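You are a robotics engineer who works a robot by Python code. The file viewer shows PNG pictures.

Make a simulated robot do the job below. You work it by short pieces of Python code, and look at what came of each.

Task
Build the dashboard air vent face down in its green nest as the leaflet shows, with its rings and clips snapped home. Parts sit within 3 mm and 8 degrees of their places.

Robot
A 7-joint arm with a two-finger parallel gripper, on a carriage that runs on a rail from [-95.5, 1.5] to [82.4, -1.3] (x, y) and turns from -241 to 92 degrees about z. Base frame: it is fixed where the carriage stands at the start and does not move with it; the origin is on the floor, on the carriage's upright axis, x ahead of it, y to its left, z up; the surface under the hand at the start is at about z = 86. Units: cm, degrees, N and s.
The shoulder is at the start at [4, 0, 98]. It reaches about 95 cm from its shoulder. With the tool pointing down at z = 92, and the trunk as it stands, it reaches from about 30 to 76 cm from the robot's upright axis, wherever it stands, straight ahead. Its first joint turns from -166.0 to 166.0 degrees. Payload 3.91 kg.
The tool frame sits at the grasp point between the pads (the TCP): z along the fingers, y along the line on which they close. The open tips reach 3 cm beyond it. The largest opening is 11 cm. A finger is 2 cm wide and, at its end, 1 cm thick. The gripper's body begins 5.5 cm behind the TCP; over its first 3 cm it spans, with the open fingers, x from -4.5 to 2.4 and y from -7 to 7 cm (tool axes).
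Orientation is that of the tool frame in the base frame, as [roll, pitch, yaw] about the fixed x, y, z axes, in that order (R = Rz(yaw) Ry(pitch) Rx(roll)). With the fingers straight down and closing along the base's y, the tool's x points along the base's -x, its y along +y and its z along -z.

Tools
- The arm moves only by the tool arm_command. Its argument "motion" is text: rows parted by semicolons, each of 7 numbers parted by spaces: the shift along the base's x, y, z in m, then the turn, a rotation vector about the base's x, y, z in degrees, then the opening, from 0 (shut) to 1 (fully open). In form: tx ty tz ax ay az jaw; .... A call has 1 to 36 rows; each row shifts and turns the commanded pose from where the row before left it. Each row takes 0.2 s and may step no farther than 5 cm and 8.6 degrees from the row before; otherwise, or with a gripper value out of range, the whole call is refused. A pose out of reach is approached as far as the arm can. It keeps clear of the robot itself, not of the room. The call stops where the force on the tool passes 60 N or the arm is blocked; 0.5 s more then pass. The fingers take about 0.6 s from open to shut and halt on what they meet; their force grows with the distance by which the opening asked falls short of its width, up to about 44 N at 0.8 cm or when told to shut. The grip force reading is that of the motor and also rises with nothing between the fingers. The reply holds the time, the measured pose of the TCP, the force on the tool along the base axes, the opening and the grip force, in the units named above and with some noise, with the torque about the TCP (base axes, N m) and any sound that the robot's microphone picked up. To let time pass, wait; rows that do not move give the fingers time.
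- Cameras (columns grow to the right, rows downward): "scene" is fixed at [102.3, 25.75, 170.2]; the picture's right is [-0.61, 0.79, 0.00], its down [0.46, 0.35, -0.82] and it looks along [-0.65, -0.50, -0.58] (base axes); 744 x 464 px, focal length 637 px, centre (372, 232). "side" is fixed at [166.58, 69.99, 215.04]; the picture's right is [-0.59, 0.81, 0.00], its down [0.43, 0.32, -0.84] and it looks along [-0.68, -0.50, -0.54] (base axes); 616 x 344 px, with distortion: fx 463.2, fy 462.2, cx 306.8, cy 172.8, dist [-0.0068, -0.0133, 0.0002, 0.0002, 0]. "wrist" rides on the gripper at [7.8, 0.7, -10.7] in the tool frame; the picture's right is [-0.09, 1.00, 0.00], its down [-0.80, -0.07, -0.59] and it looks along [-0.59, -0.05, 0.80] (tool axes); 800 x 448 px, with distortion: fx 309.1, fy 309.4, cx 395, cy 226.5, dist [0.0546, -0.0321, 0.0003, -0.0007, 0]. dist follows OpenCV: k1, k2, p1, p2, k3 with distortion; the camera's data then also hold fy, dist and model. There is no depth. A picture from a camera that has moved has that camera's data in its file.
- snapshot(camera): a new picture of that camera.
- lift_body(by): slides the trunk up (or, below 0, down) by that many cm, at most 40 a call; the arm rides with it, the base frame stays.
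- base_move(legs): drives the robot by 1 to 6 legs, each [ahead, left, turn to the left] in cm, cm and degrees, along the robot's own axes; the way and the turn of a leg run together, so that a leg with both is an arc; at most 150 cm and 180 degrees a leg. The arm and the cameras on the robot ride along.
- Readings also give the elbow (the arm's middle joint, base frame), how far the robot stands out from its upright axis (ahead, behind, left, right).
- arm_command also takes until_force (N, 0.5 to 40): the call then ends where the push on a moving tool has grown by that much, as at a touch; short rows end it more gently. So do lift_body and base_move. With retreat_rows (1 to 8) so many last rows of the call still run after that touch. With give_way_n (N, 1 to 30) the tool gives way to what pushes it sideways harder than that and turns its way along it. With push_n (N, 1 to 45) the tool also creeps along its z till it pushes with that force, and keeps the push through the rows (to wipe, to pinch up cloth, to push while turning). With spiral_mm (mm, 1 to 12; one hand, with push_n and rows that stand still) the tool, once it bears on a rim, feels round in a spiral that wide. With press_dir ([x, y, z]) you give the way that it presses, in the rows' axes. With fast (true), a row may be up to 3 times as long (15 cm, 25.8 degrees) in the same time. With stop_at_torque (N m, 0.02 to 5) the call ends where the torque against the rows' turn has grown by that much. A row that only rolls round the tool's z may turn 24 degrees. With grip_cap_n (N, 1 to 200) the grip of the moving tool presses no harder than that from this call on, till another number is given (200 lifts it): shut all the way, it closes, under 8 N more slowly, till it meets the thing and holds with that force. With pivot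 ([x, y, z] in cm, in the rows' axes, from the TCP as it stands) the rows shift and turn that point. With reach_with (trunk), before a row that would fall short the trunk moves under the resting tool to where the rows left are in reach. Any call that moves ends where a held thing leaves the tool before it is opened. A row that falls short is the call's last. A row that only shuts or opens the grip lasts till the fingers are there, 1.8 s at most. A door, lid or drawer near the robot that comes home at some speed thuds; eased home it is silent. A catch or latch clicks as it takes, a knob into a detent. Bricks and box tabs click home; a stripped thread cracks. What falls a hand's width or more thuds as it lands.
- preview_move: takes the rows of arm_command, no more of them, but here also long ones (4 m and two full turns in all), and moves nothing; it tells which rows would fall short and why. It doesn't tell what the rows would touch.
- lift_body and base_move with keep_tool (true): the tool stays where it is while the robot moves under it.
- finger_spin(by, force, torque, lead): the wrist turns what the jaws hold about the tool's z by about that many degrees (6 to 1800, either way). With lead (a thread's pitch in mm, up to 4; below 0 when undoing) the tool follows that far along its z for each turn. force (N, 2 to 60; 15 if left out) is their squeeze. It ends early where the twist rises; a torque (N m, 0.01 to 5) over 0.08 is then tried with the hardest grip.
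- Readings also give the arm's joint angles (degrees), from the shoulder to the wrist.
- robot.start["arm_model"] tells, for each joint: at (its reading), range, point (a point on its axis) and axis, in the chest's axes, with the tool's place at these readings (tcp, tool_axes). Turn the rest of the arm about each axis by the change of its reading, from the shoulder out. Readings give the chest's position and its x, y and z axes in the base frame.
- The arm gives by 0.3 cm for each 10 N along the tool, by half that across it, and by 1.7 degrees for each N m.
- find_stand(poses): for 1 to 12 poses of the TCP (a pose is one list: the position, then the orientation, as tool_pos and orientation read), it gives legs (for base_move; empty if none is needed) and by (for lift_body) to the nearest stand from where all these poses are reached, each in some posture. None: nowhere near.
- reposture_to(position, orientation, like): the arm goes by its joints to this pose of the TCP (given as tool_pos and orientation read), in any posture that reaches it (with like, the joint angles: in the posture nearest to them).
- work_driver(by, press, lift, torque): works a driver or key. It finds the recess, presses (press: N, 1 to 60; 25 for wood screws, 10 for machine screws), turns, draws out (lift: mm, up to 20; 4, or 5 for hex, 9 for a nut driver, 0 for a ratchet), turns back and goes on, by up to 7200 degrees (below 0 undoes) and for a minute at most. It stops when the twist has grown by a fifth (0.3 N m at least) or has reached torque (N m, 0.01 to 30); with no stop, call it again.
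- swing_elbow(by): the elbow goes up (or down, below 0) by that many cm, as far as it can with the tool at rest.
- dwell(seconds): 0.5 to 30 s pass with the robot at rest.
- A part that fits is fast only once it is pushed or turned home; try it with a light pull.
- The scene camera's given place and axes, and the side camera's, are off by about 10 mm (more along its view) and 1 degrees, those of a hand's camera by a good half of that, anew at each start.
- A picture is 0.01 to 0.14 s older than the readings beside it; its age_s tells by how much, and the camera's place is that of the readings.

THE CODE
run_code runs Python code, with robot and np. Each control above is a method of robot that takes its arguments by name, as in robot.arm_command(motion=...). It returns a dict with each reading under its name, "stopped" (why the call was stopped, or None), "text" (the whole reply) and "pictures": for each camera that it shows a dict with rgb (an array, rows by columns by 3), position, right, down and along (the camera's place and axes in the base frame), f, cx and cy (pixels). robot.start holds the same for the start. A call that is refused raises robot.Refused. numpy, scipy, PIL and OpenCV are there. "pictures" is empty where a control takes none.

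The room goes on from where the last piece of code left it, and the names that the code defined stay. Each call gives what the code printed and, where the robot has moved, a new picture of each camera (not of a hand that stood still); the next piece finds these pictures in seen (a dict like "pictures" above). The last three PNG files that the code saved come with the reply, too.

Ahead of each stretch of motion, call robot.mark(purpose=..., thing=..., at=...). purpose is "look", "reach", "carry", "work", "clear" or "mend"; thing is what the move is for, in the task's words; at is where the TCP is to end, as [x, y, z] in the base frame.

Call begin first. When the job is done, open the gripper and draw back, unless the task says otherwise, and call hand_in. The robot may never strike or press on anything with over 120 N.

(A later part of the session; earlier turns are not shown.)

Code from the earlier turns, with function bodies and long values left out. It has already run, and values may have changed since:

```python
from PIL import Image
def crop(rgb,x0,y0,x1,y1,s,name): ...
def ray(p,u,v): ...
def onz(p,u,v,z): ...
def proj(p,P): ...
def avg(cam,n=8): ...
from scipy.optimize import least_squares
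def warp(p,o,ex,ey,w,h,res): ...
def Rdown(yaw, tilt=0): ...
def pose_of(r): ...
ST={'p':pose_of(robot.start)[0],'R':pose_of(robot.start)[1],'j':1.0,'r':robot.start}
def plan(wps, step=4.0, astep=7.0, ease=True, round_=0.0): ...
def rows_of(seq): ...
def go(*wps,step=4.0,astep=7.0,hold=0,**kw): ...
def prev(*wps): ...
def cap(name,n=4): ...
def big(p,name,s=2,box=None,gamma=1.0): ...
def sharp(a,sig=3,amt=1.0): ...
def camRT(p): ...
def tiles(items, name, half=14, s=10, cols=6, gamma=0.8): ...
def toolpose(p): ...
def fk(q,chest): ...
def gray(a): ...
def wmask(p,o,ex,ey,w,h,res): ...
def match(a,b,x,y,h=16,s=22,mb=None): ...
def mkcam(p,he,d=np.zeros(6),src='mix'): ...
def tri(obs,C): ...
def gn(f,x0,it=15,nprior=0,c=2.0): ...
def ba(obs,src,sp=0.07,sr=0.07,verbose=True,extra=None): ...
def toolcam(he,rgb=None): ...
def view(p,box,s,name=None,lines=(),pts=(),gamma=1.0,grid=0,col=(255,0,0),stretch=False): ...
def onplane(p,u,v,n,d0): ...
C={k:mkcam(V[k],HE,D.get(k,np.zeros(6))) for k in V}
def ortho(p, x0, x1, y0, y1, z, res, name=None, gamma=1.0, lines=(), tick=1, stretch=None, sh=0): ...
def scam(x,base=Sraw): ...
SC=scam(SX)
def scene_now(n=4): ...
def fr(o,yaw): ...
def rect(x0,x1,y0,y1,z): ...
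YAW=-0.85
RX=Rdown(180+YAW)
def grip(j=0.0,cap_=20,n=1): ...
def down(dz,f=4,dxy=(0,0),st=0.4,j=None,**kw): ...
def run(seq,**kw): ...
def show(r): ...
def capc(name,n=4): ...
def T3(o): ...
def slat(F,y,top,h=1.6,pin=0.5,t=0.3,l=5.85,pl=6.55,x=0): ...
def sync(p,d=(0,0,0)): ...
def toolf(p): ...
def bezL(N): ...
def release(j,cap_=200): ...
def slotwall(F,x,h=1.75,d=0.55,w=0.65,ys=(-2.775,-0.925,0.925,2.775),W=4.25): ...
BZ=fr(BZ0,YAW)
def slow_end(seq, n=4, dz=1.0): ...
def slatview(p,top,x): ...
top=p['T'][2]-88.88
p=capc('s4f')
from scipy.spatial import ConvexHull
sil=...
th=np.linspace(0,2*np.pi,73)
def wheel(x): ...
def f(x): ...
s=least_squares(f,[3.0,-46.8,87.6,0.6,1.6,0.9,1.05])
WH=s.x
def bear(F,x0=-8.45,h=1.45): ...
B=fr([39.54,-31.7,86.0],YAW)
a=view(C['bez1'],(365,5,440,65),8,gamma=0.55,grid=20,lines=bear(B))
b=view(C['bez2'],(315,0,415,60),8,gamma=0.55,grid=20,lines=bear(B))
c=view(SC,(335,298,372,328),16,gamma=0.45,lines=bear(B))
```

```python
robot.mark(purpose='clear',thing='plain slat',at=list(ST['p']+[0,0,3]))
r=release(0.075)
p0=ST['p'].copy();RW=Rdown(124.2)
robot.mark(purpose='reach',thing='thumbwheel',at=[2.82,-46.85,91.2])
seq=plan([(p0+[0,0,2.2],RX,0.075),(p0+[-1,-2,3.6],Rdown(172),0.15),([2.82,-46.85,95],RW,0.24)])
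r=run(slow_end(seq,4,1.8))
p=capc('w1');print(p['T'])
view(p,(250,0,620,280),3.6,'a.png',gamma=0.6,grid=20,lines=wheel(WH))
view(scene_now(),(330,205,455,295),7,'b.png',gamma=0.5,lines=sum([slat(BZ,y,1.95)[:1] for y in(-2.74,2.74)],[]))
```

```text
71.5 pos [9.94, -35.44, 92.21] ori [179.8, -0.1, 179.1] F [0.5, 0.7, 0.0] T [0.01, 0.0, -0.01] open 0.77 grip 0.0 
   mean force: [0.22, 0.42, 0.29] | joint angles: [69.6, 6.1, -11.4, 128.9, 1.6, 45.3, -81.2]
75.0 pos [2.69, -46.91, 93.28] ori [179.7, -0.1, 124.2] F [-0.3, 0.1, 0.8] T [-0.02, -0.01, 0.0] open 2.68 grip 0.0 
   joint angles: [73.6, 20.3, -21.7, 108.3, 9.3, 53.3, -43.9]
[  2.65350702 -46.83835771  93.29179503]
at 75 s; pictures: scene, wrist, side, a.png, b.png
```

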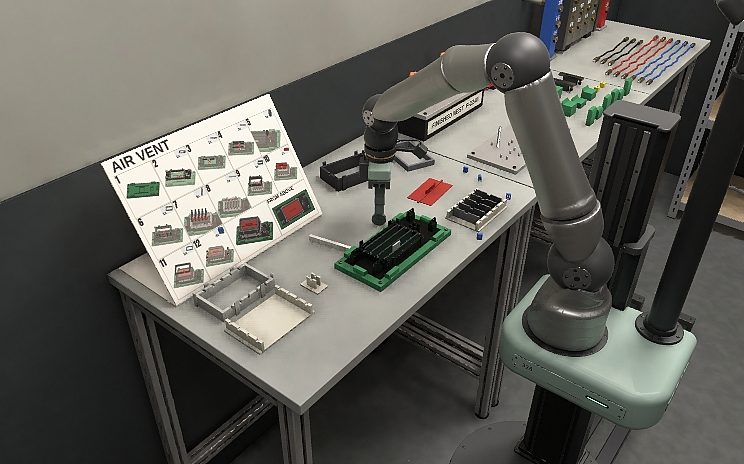

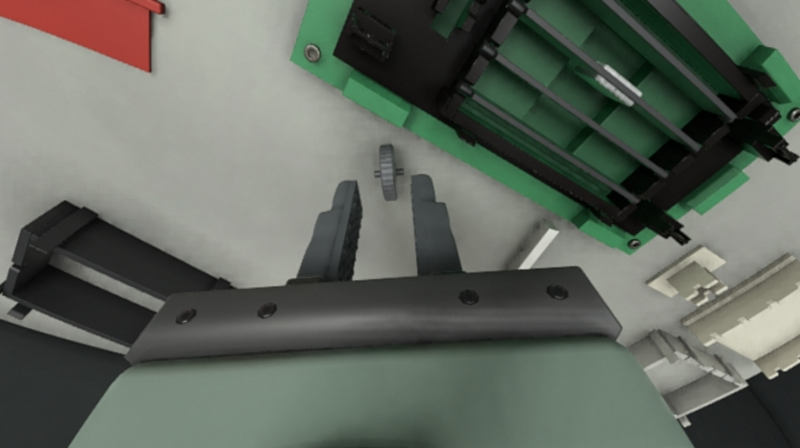

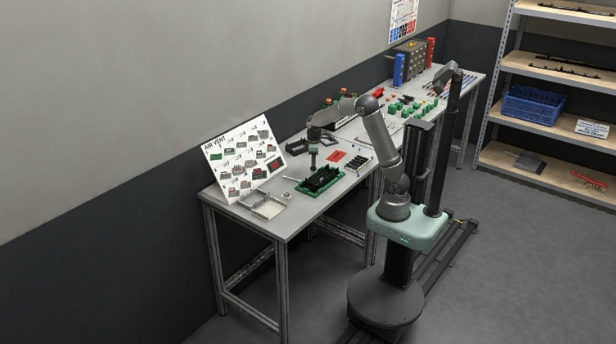

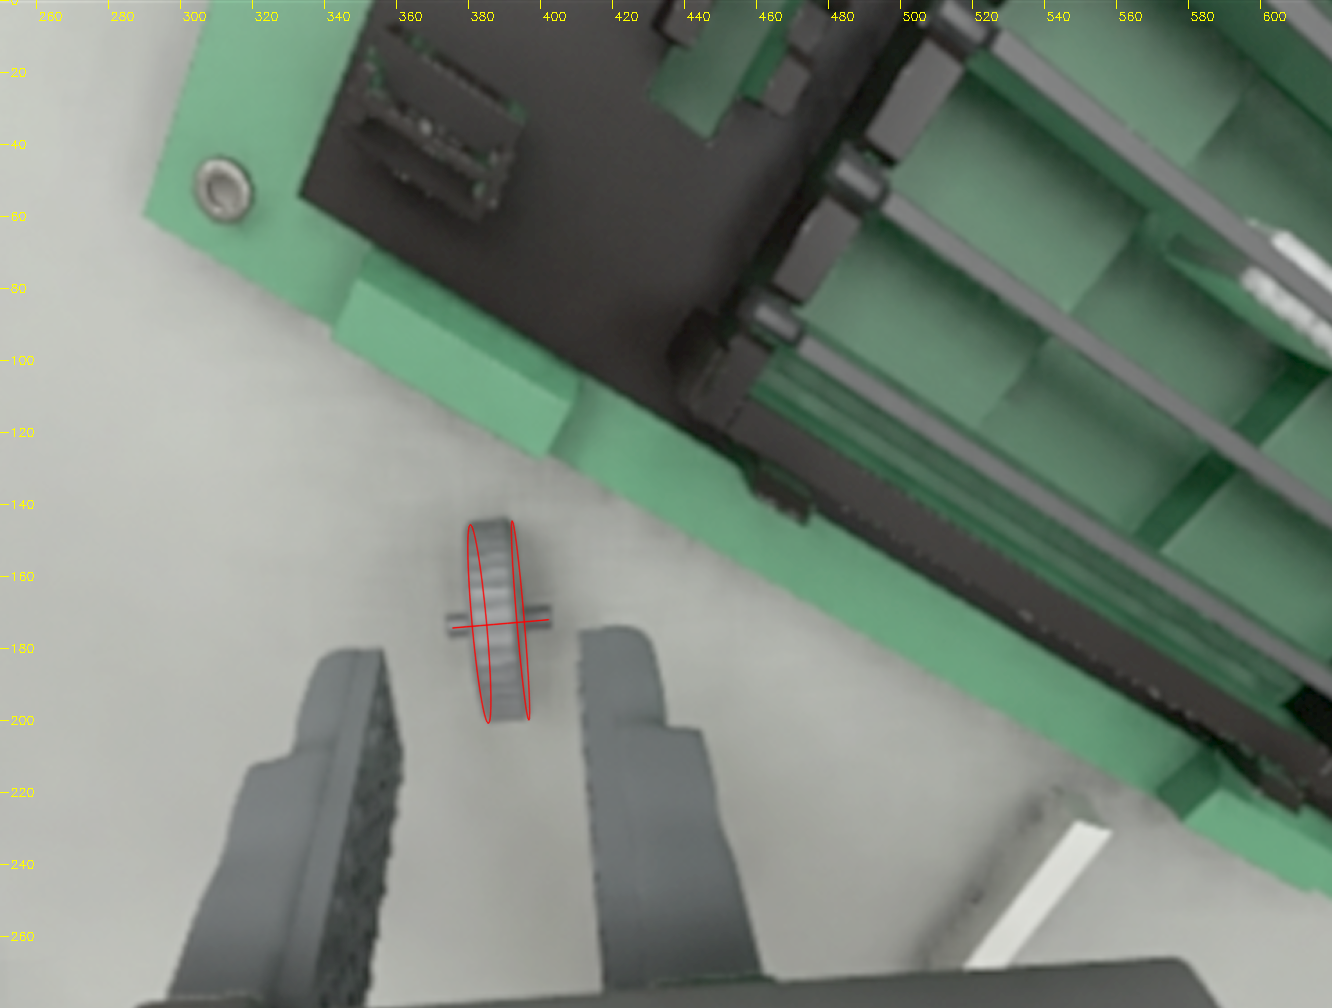

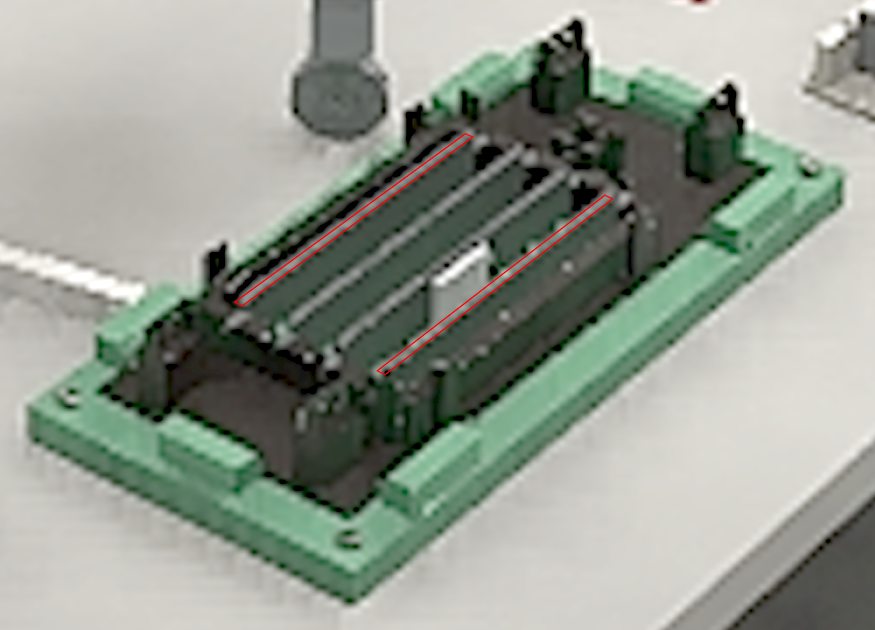

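```python
def slatfull(F,y,top=1.95,h=1.6,t=0.3,l=5.85):
    return [F(rect(-l,l,y-t/2,y+t/2,top)),F([(-l,y-t/2,top),(-l,y-t/2,top-h),(l,y-t/2,top-h),(l,y-t/2,top)])]
def knob(F,y=0.915):return [F(rect(-1.27,1.27,y-0.35,y+0.35,1.78)),F([(-1.27,y-0.35,1.78),(-1.27,y-0.35,-0.35),(1.27,y-0.35,-0.35),(1.27,y-0.35,1.78)])]
L=sum([slatfull(BZ,y) for y in(-2.74,-0.915,0.915,2.74)],[])+knob(BZ)
view(C['w1'],(450,0,760,215),5,'a.png',gamma=0.55,lines=L)
L2=sum([[BZ([(-5.85,y+0.15,1.95),(-5.85,y+0.15,0.35),(5.85,y+0.15,0.35),(5.85,y+0.15,1.95),(-5.85,y+0.15,1.95)])] for y in(-2.74,-0.915,0.915)],[])+[BZ([(-1.27,1.265,1.78),(-1.27,1.265,-0.35),(1.27,1.265,-0.35),(1.27,1.265,1.78),(-1.27,1.265,1.78)])]
Image.fromarray(np.hstack([view(C[k],(230,50,390,230),4.5,gamma=0.55,lines=L2) for k in('s4d','s4f')])).save('b.png')
```

```text
at 75 s; pictures: a.png, b.png
```

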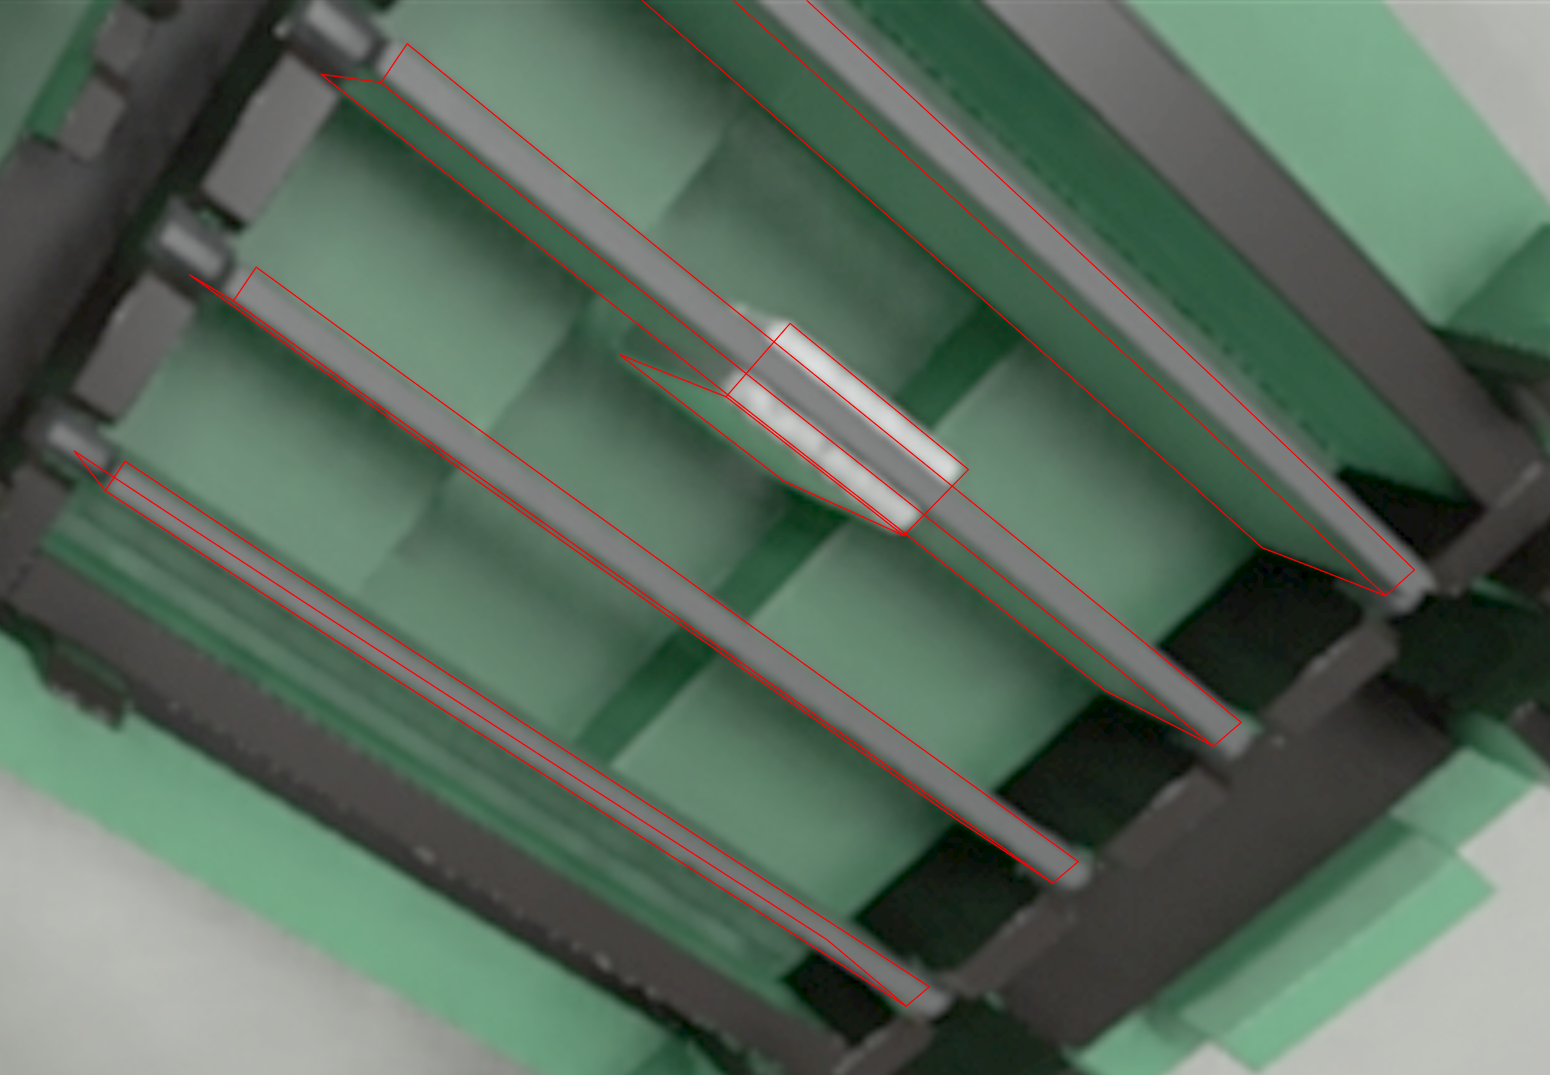

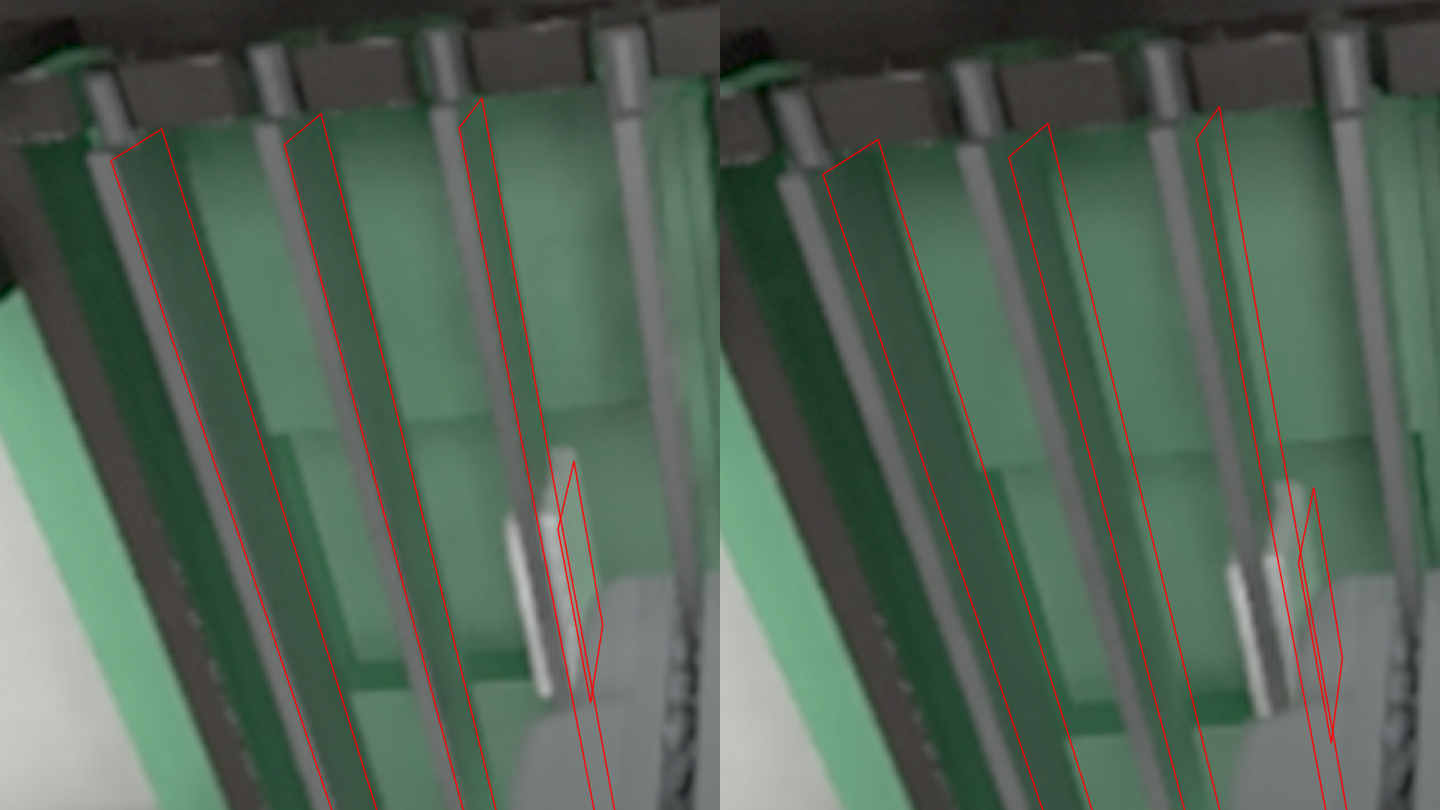

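```python
p0=ST['p'].copy()
r=run([(np.array([2.92,-46.84,z]),RW,j) for z,j in((92.5,0.22),(91.9,0.2),(91.45,0.18),(91.2,0.16))])
p=capc('w2');print(p['T'])
a=view(p,(340,150,430,240),6,gamma=0.6,grid=20,lines=wheel(WH))
Image.fromarray(a).save('a.png')
```

```text
76.1 pos [2.8, -46.78, 91.27] ori [179.7, -0.2, 124.1] F [0.8, 0.1, -0.4] T [-0.01, -0.01, 0.02] open 1.8 grip 0.1 
   joint angles: [73.8, 22.0, -21.3, 109.5, 10.2, 50.5, -44.4]
[  2.82298658 -46.83355254  91.24543953]
at 76 s; pictures: scene, wrist, side, a.png
```

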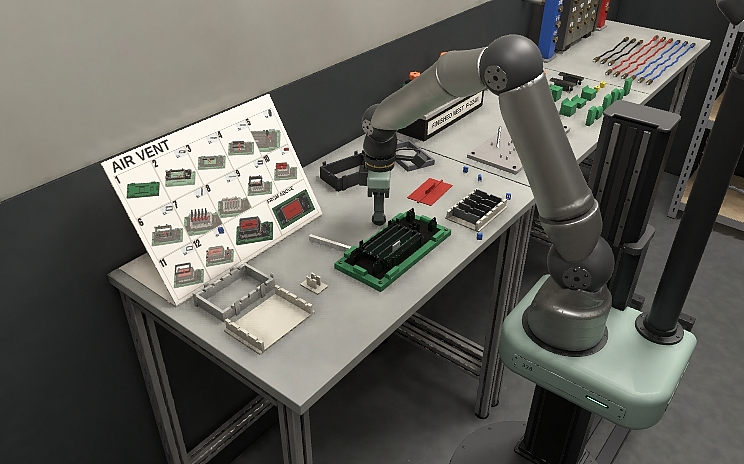

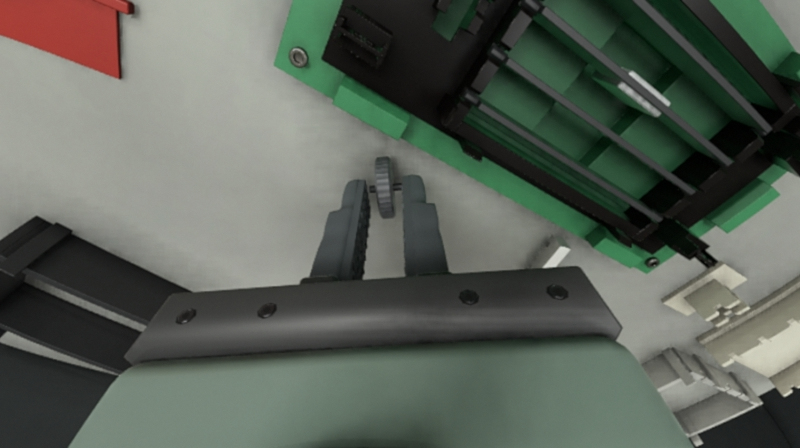

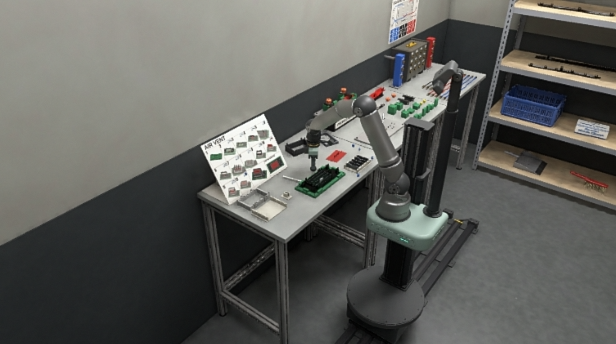

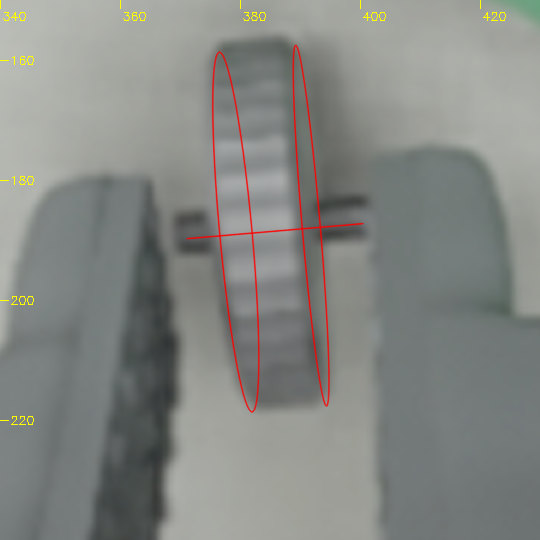

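```python
r=grip(0.0,12)
ST['p']=ST['p']+[-0.08,0.02,0.03]
RY=Rdown(90+YAW);g0=ST['p'].copy();t=BZ([-8.5,0,0]);print(t)
robot.mark(purpose='carry',thing='thumbwheel into its bearing',at=[t[0],t[1],92.2])
seq=plan([(g0+[0,0,3],RW,0),(g0+[-0.2,1.5,5.5],Rdown(116),0),([t[0],t[1]-0.5,96.7],RY,0),([t[0],t[1],96],RY,0)],step=3)
r=run(slow_end(seq,6,1.7))
p=capc('w3');print(p['T'])
def bear(F,x0=-8.5,h=1.55):
    return [F(rect(x0+s*0.52,x0+s*0.92,a,b,h)) for s in(1,-1) for a,b in((-0.95,-0.32),(0.32,0.95))]+[F(rect(x0-0.53,x0+0.53,-1.55,1.55,0.2))]
def wheelin(p):return wheel(np.array([*(p['T']-[0,0,3.55]),np.radians(YAW),1.65,0.75,0.9]))
Image.fromarray(np.hstack([view(p,(345,120,435,230),7,gamma=0.5,grid=20),view(p,(345,120,435,230),7,gamma=0.5,grid=20,lines=bear(BZ)+wheelin(p))])).save('a.png')
```

```text
77.3 pos [2.8, -46.76, 91.28] ori [179.7, -0.2, 124.1] F [-1.3, -0.8, -0.4] T [0.01, -0.01, 0.02] open 0.74 grip 13.6 
   mean force: [-0.14, -0.03, 0.14] | joint angles: [73.8, 22.0, -21.3, 109.6, 10.2, 50.5, -44.4]
[  1.46093535 -37.87390459  87.4       ]
80.6 pos [1.59, -37.92, 94.3] ori [-179.8, 0.0, 89.0] F [-0.6, -0.2, 0.4] T [-0.03, 0.03, -0.01] open 0.73 grip 13.7 
   joint angles: [66.1, 7.4, -29.2, 123.9, 4.4, 49.7, -7.0]
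[  1.58271276 -37.89483657  94.27915314]
at 81 s; pictures: scene, wrist, side, a.png
```

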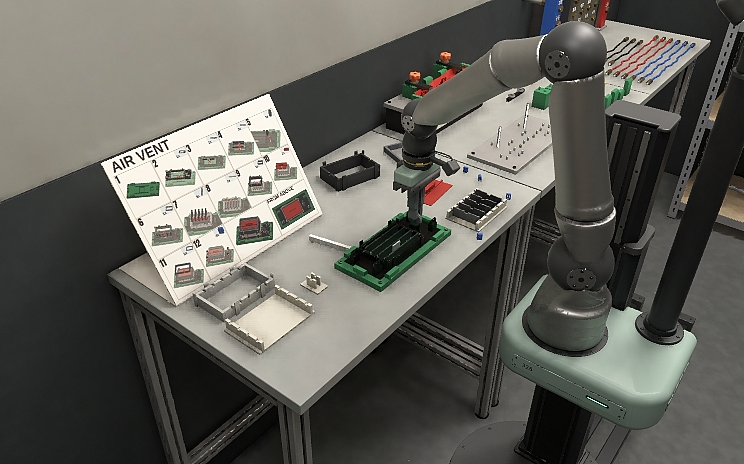

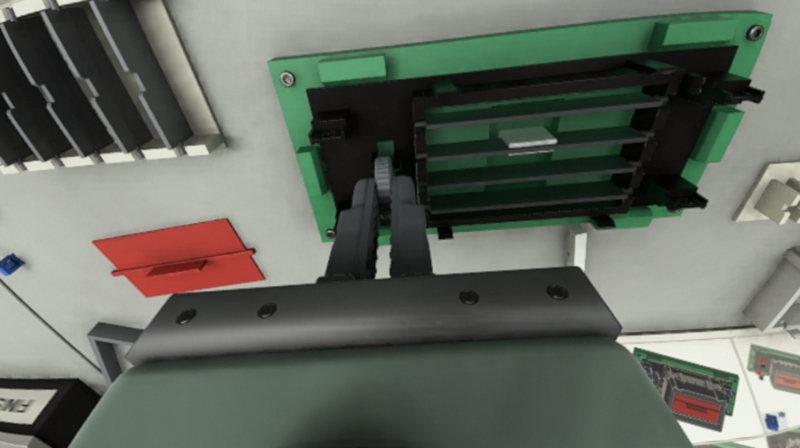

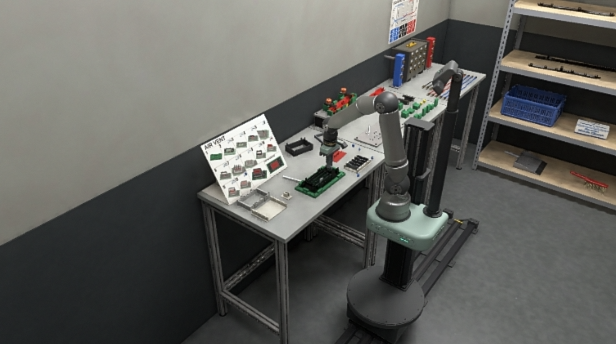

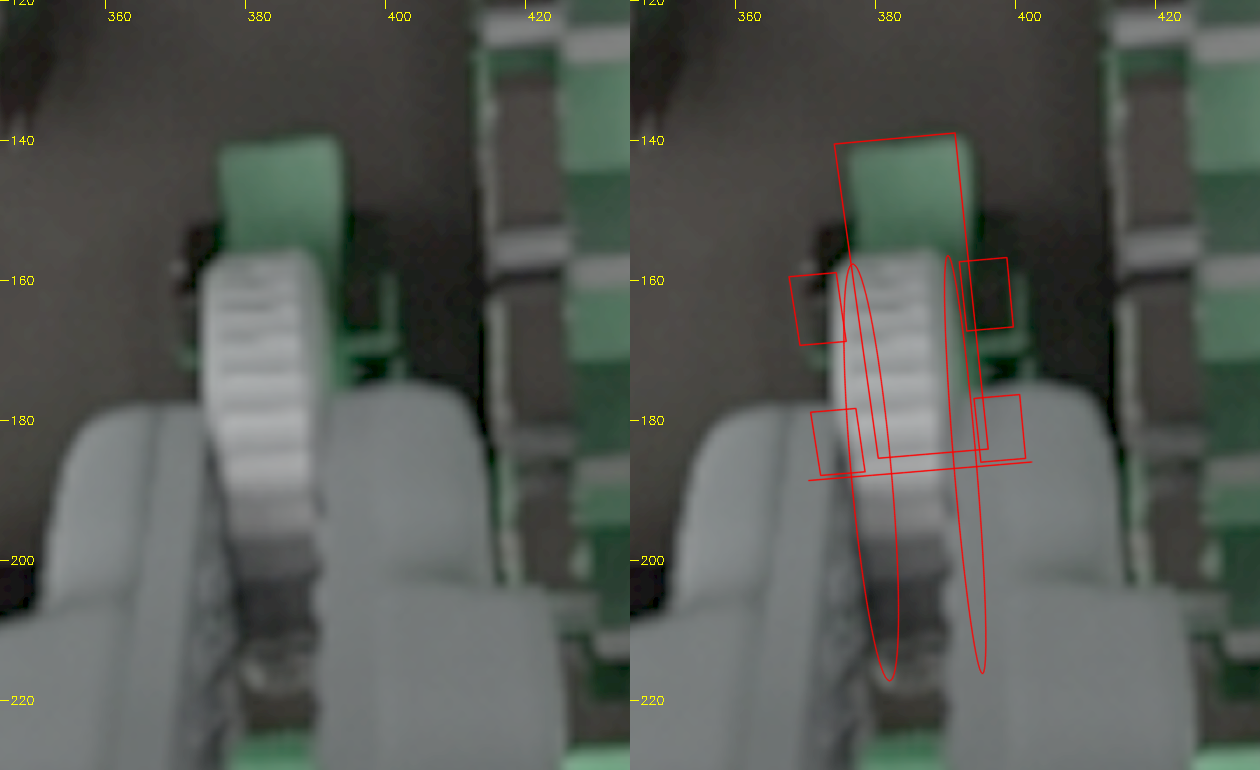

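```python
r=down(2.6,2.5,(0.07,-0.08),st=0.2)
p=capc('w4');print(p['T'],ST['p'])
Image.fromarray(np.hstack([view(p,(345,120,435,230),6,gamma=0.5,grid=20),view(p,(345,120,435,230),6,gamma=0.5,grid=20,lines=bear(BZ)+wheelin(p))])).save('a.png')
```

```text
83.5 pos [1.61, -37.95, 92.41] ori [-179.8, 0.0, 89.0] F [0.1, 0.4, -0.1] T [0.01, -0.01, 0.0] open 0.73 grip 12.8 STOP
   joint angles: [66.6, 9.6, -29.1, 125.2, 6.1, 46.6, -8.6] | stopped in row 12: the force on the tool changed by as much as was asked; the commanded pose now lies on the r
[  1.58556566 -37.90117951  92.45302881] [  1.53093535 -37.95390459  92.41      ]
at 83 s; pictures: scene, wrist, side, a.png
```

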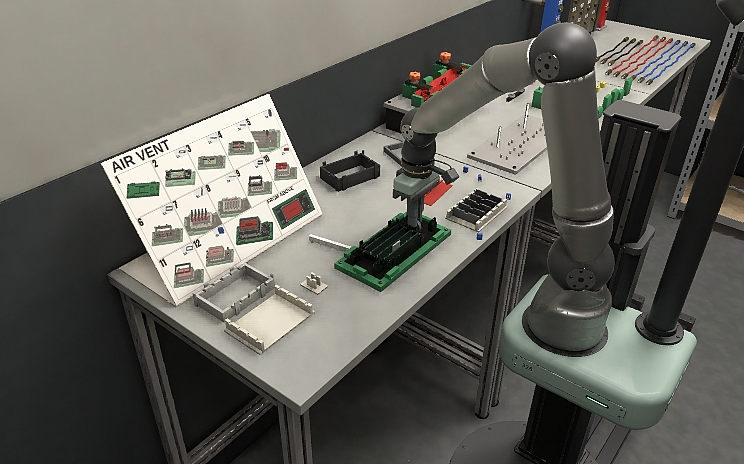

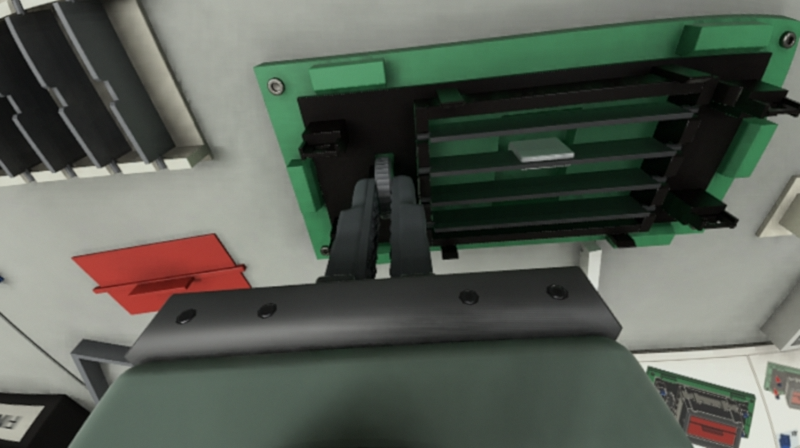

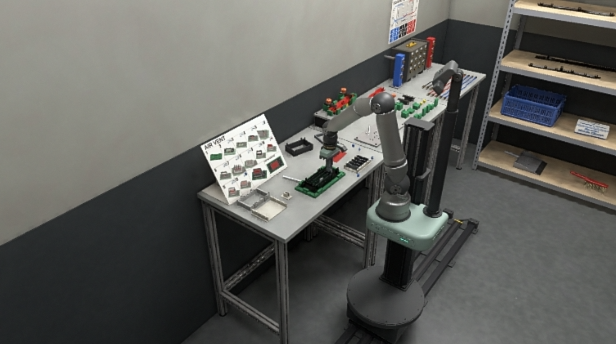

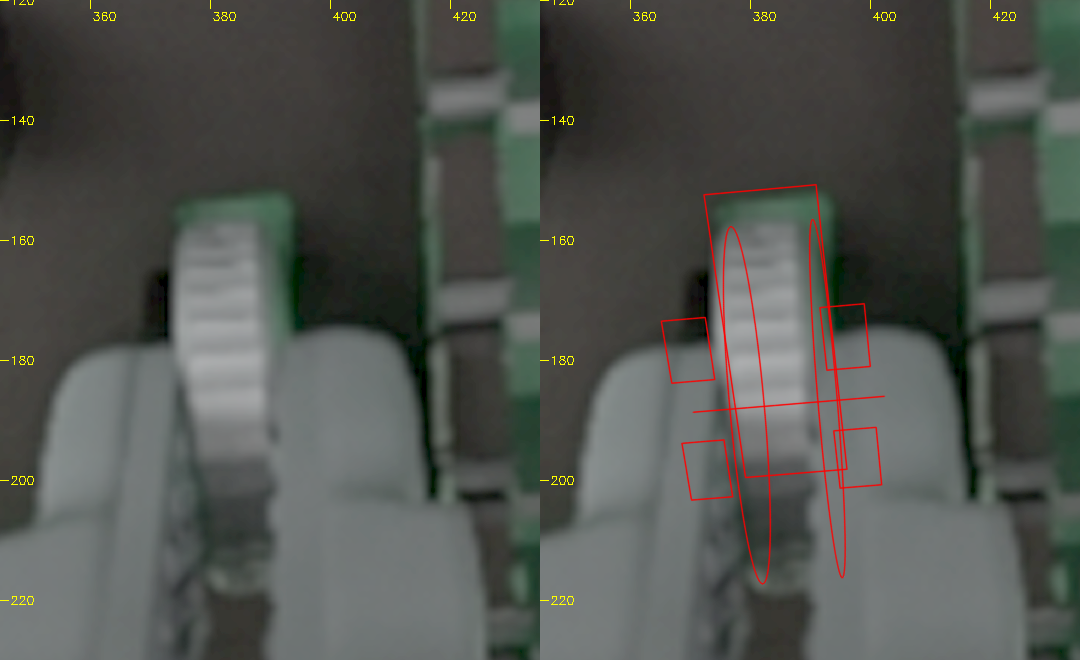

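```python
def cen(k,P,hw,hh,s,**kw):
    u,v=proj(C[k],P)[0];return view(C[k],(int(u-hw),int(v-hh),int(u-hw)+2*hw,int(v-hh)+2*hh),s,**kw)
L=bear(BZ,h=1.55)+[BZ(rect(-6.63,-6.03,-0.6,0.6,1.75)),BZ(rect(-6.63,-6.03,-2.42,-1.24,1.75))]
Image.fromarray(np.hstack([cen(k,BZ([-7.5,-0.4,1.3]),40,34,6.5,gamma=0.5,lines=L) for k in('w1','s2f','s3f')])).save('a.png')
```

```text
at 83 s; pictures: a.png
```

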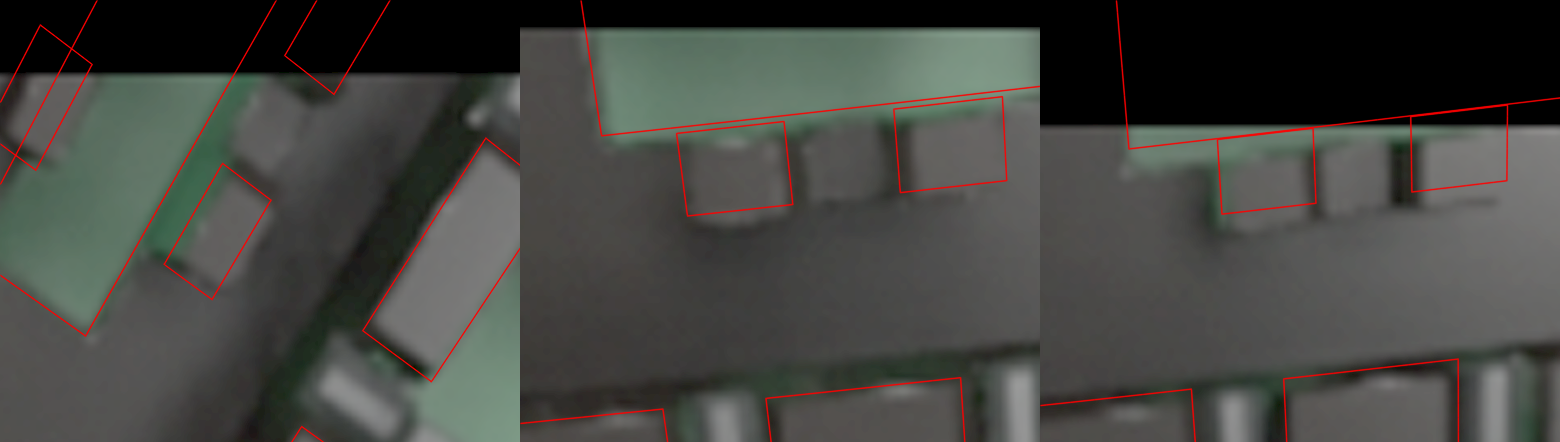

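```python
r=down(0.6,3,(0.03,-0.11),st=0.12)
p=capc('w5');print(p['T'],ST['p'])
Image.fromarray(np.hstack([view(p,(345,120,435,230),5,gamma=0.5,grid=20,lines=bear(BZ,-8.4)+wheelin(p)),view(scene_now(),(395,200,435,255),10,gamma=0.5)])).save('a.png')
```

```text
84.4 pos [1.77, -37.93, 92.41] ori [-179.7, -0.3, 89.1] F [-1.0, 2.5, 0.2] T [0.08, 0.01, -0.02] open 0.73 grip 12.9 STOP
   joint angles: [66.5, 9.8, -29.0, 125.0, 6.1, 46.8, -8.4] | stopped in row 2: the force on the tool changed by as much as was asked; the commanded pose now lies on the ro
[  1.68485145 -37.93846896  92.38744975] [  1.53590882 -37.97214064  92.39010612]
at 84 s; pictures: scene, wrist, side, a.png
```

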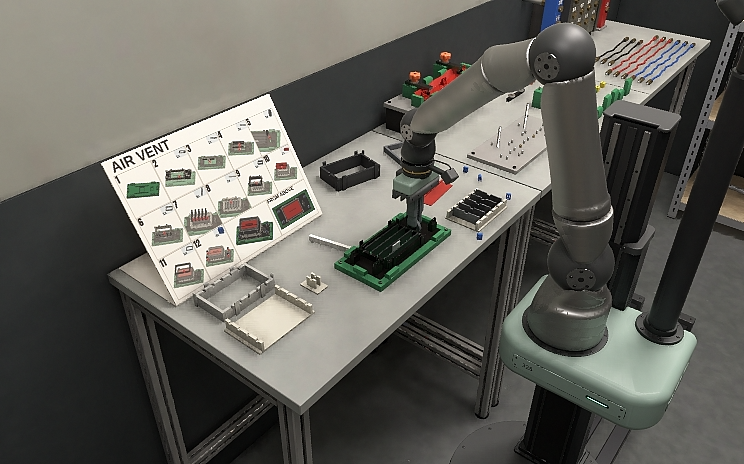

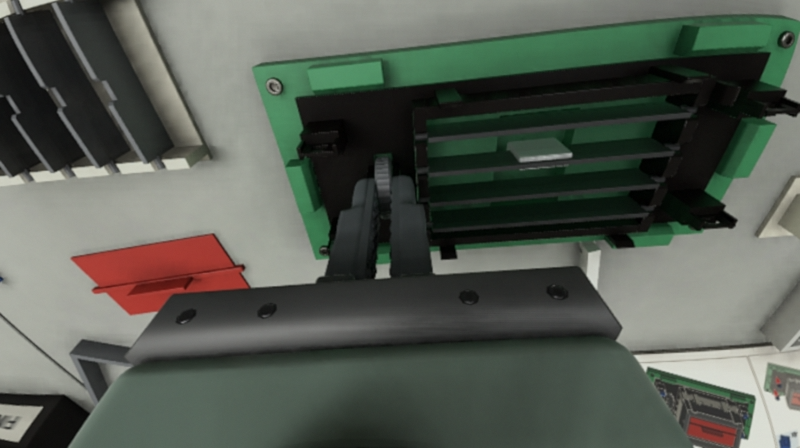

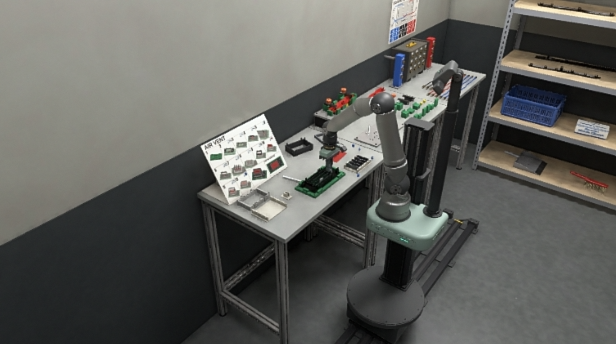

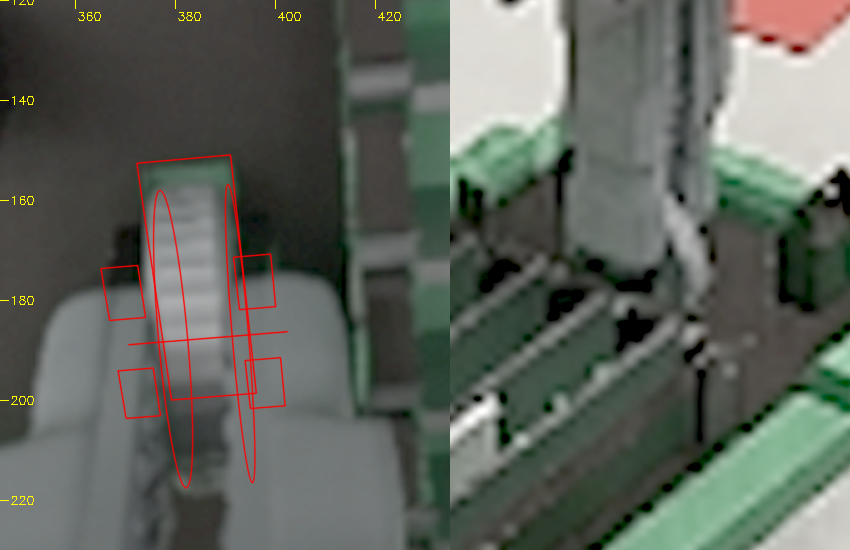

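```python
robot.mark(purpose='clear',thing='thumbwheel',at=list(ST['p']+[0,0,3]))
ST['p']=np.array([1.68,-37.97,92.39])
r=release(0.125)
p0=ST['p'].copy()
r=go((p0+[0,0,2.4],RY,0.125),([8.5,-41.2,97],RY,0.85),step=3)
p=capc('w6',8);print(p['T'])
wl=wheel(np.array([*BZ([-8.42,0,1.42]),np.radians(YAW),1.65,0.75,0.9]))
view(p,(190,30,560,215),4.2,'a.png',gamma=0.5,grid=20)
Image.fromarray(np.hstack([cen('w6',BZ([-8.42,0,1.4]),35,40,8,gamma=0.5),cen('w6',BZ([-8.42,0,1.4]),35,40,8,gamma=0.5,lines=wl)])).save('b.png')
```

```text
85.0 pos [1.7, -38.23, 92.48] ori [-180.0, 0.2, 89.1] F [0.5, -0.1, 0.4] T [0.02, 0.03, 0.03] open 1.41 grip 0.1 
   mean force: [0.15, 0.97, 0.05] | joint angles: [66.7, 9.8, -29.0, 124.9, 6.6, 46.5, -8.9]
86.6 pos [8.4, -41.37, 96.91] ori [-179.8, 0.1, 88.9] F [-0.3, -0.1, 0.5] T [0.0, 0.0, -0.01] open 9.37 grip 0.1 
   joint angles: [60.1, 10.0, -26.2, 115.7, 5.1, 55.4, 2.2]
[  8.35510311 -41.28540581  96.90688165]
at 87 s; pictures: scene, wrist, side, a.png, b.png
```

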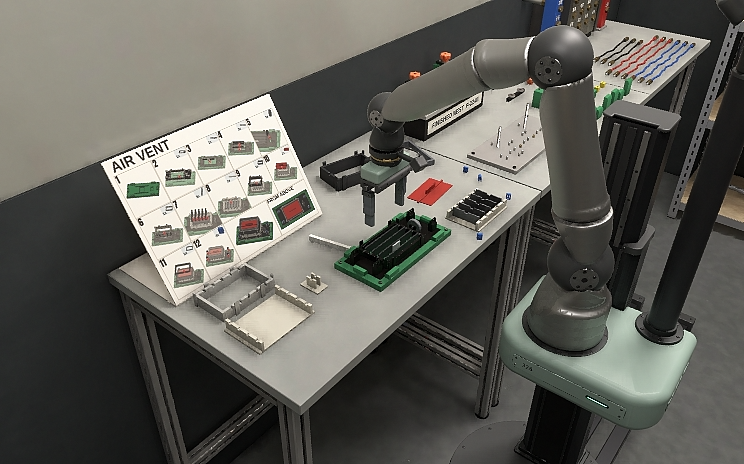

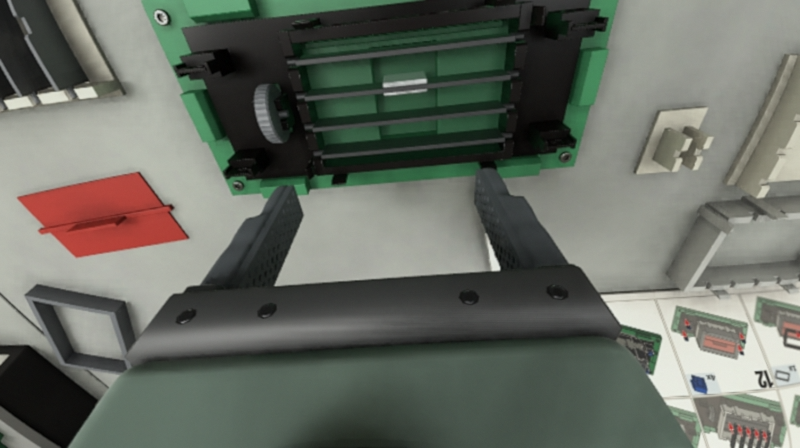

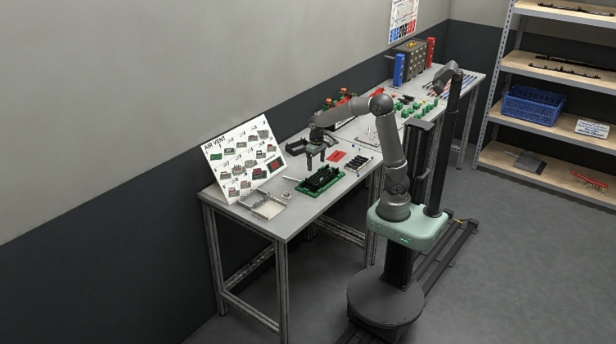

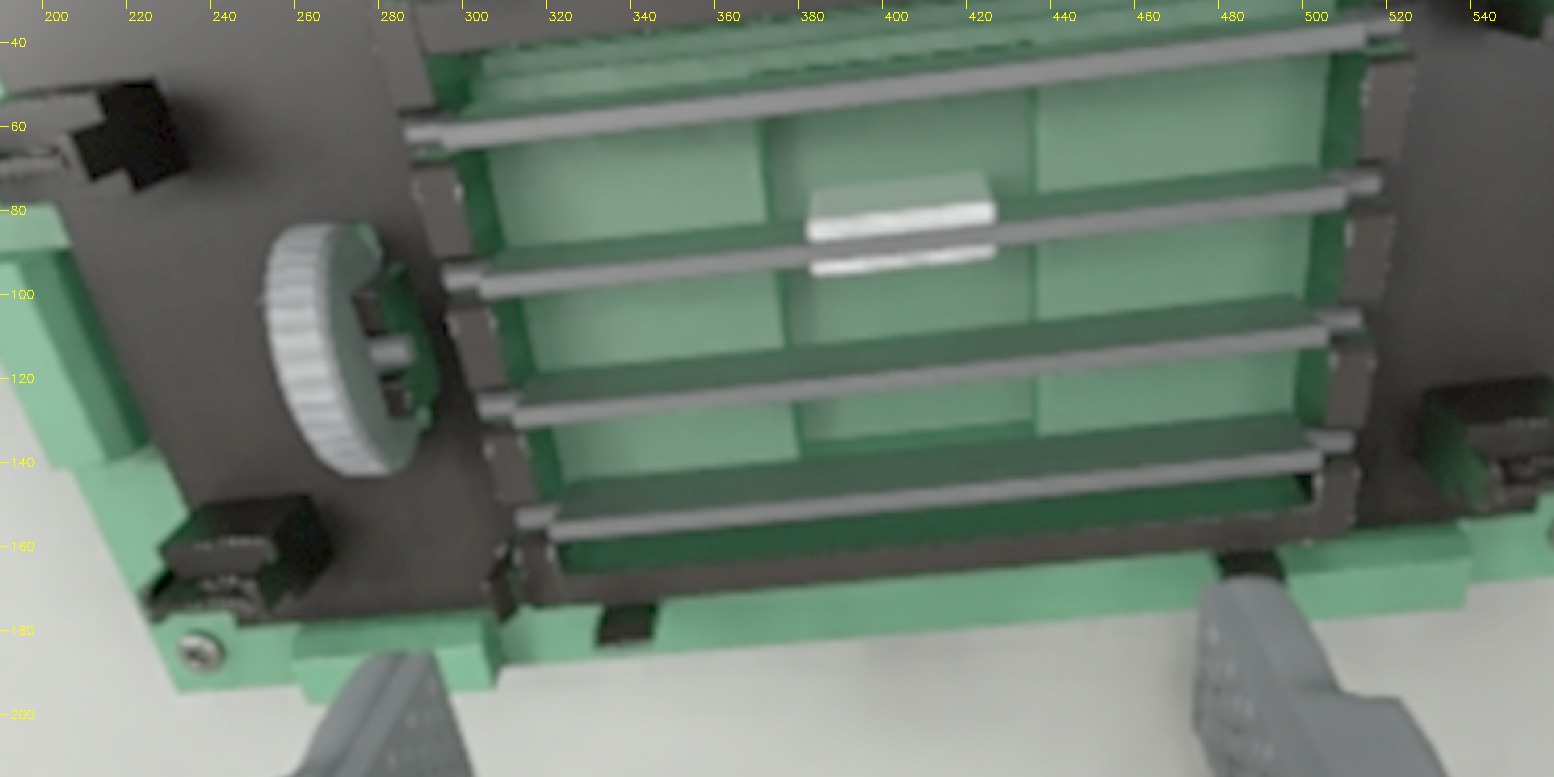

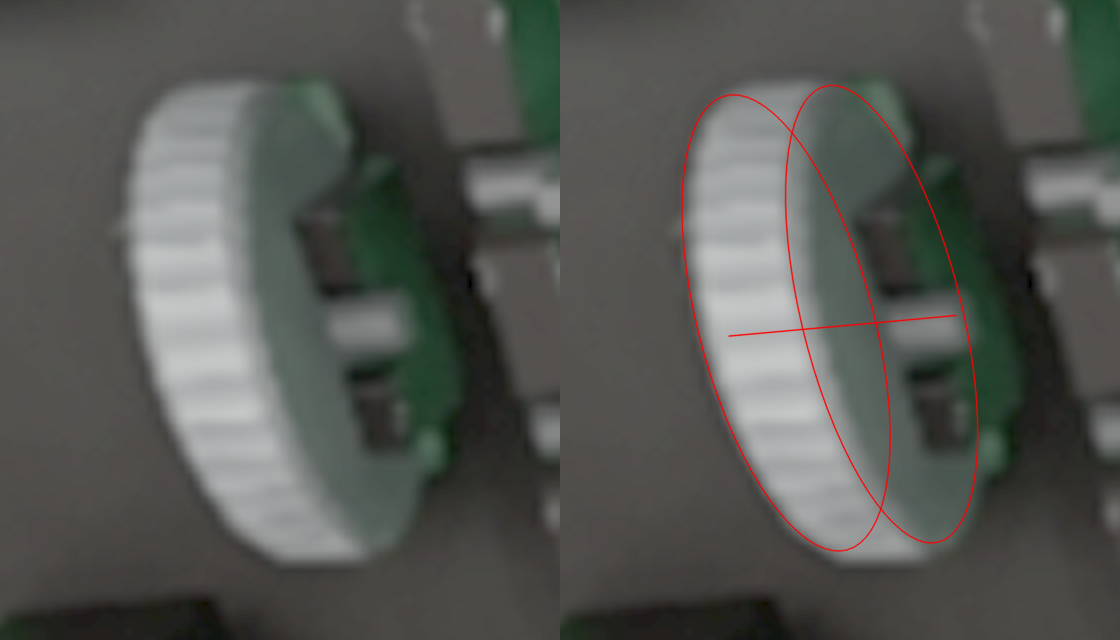

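```python
for n,o in {'mm':{'rack1':(286,266),'s1a':(122,45),'s1b':(84,60),'s2a':(60,61)},'pp':{'rack1':(445,228.3),'s2a':(313,262),'s3a':(275,275)}}.items():
    P,e=T3(o);print(n,P.round(2),round(e,1))
A=T3({'rack1':(286,266),'s1a':(122,45),'s1b':(84,60),'s2a':(60,61)})[0];Bp=T3({'rack1':(445,228.3),'s2a':(313,262),'s3a':(275,275)})[0]
c=(A+Bp)/2;print(c,Bp-A)
def ringL(F,h,a=6.63,b=4.22,w=0.6):
    return [F(rect(-a,a,-b,b,h)),F(rect(-a+w,a-w,-b+w,b-w,h)),F(rect(-a,a,-b,b,0)),F(rect(-a+w,a-w,-b+w,b-w,0))]
G=fr([c[0],c[1],86],YAW)
view(C['s1a'],(100,0,370,285),4.5,'a.png',gamma=0.9,grid=20,lines=ringL(G,c[2]-86))
view(SC,(185,255,285,330),12,'b.png',gamma=1.0,grid=20,lines=ringL(G,c[2]-86)[:1])
```

```text
mm [ 33.97 -57.67  88.85] 2.9
pp [ 47.29 -50.    88.3 ] 1.6
[ 40.63358703 -53.83955617  88.57351029] [13.31736157  7.6694021  -0.55700728]
at 87 s; pictures: a.png, b.png
```

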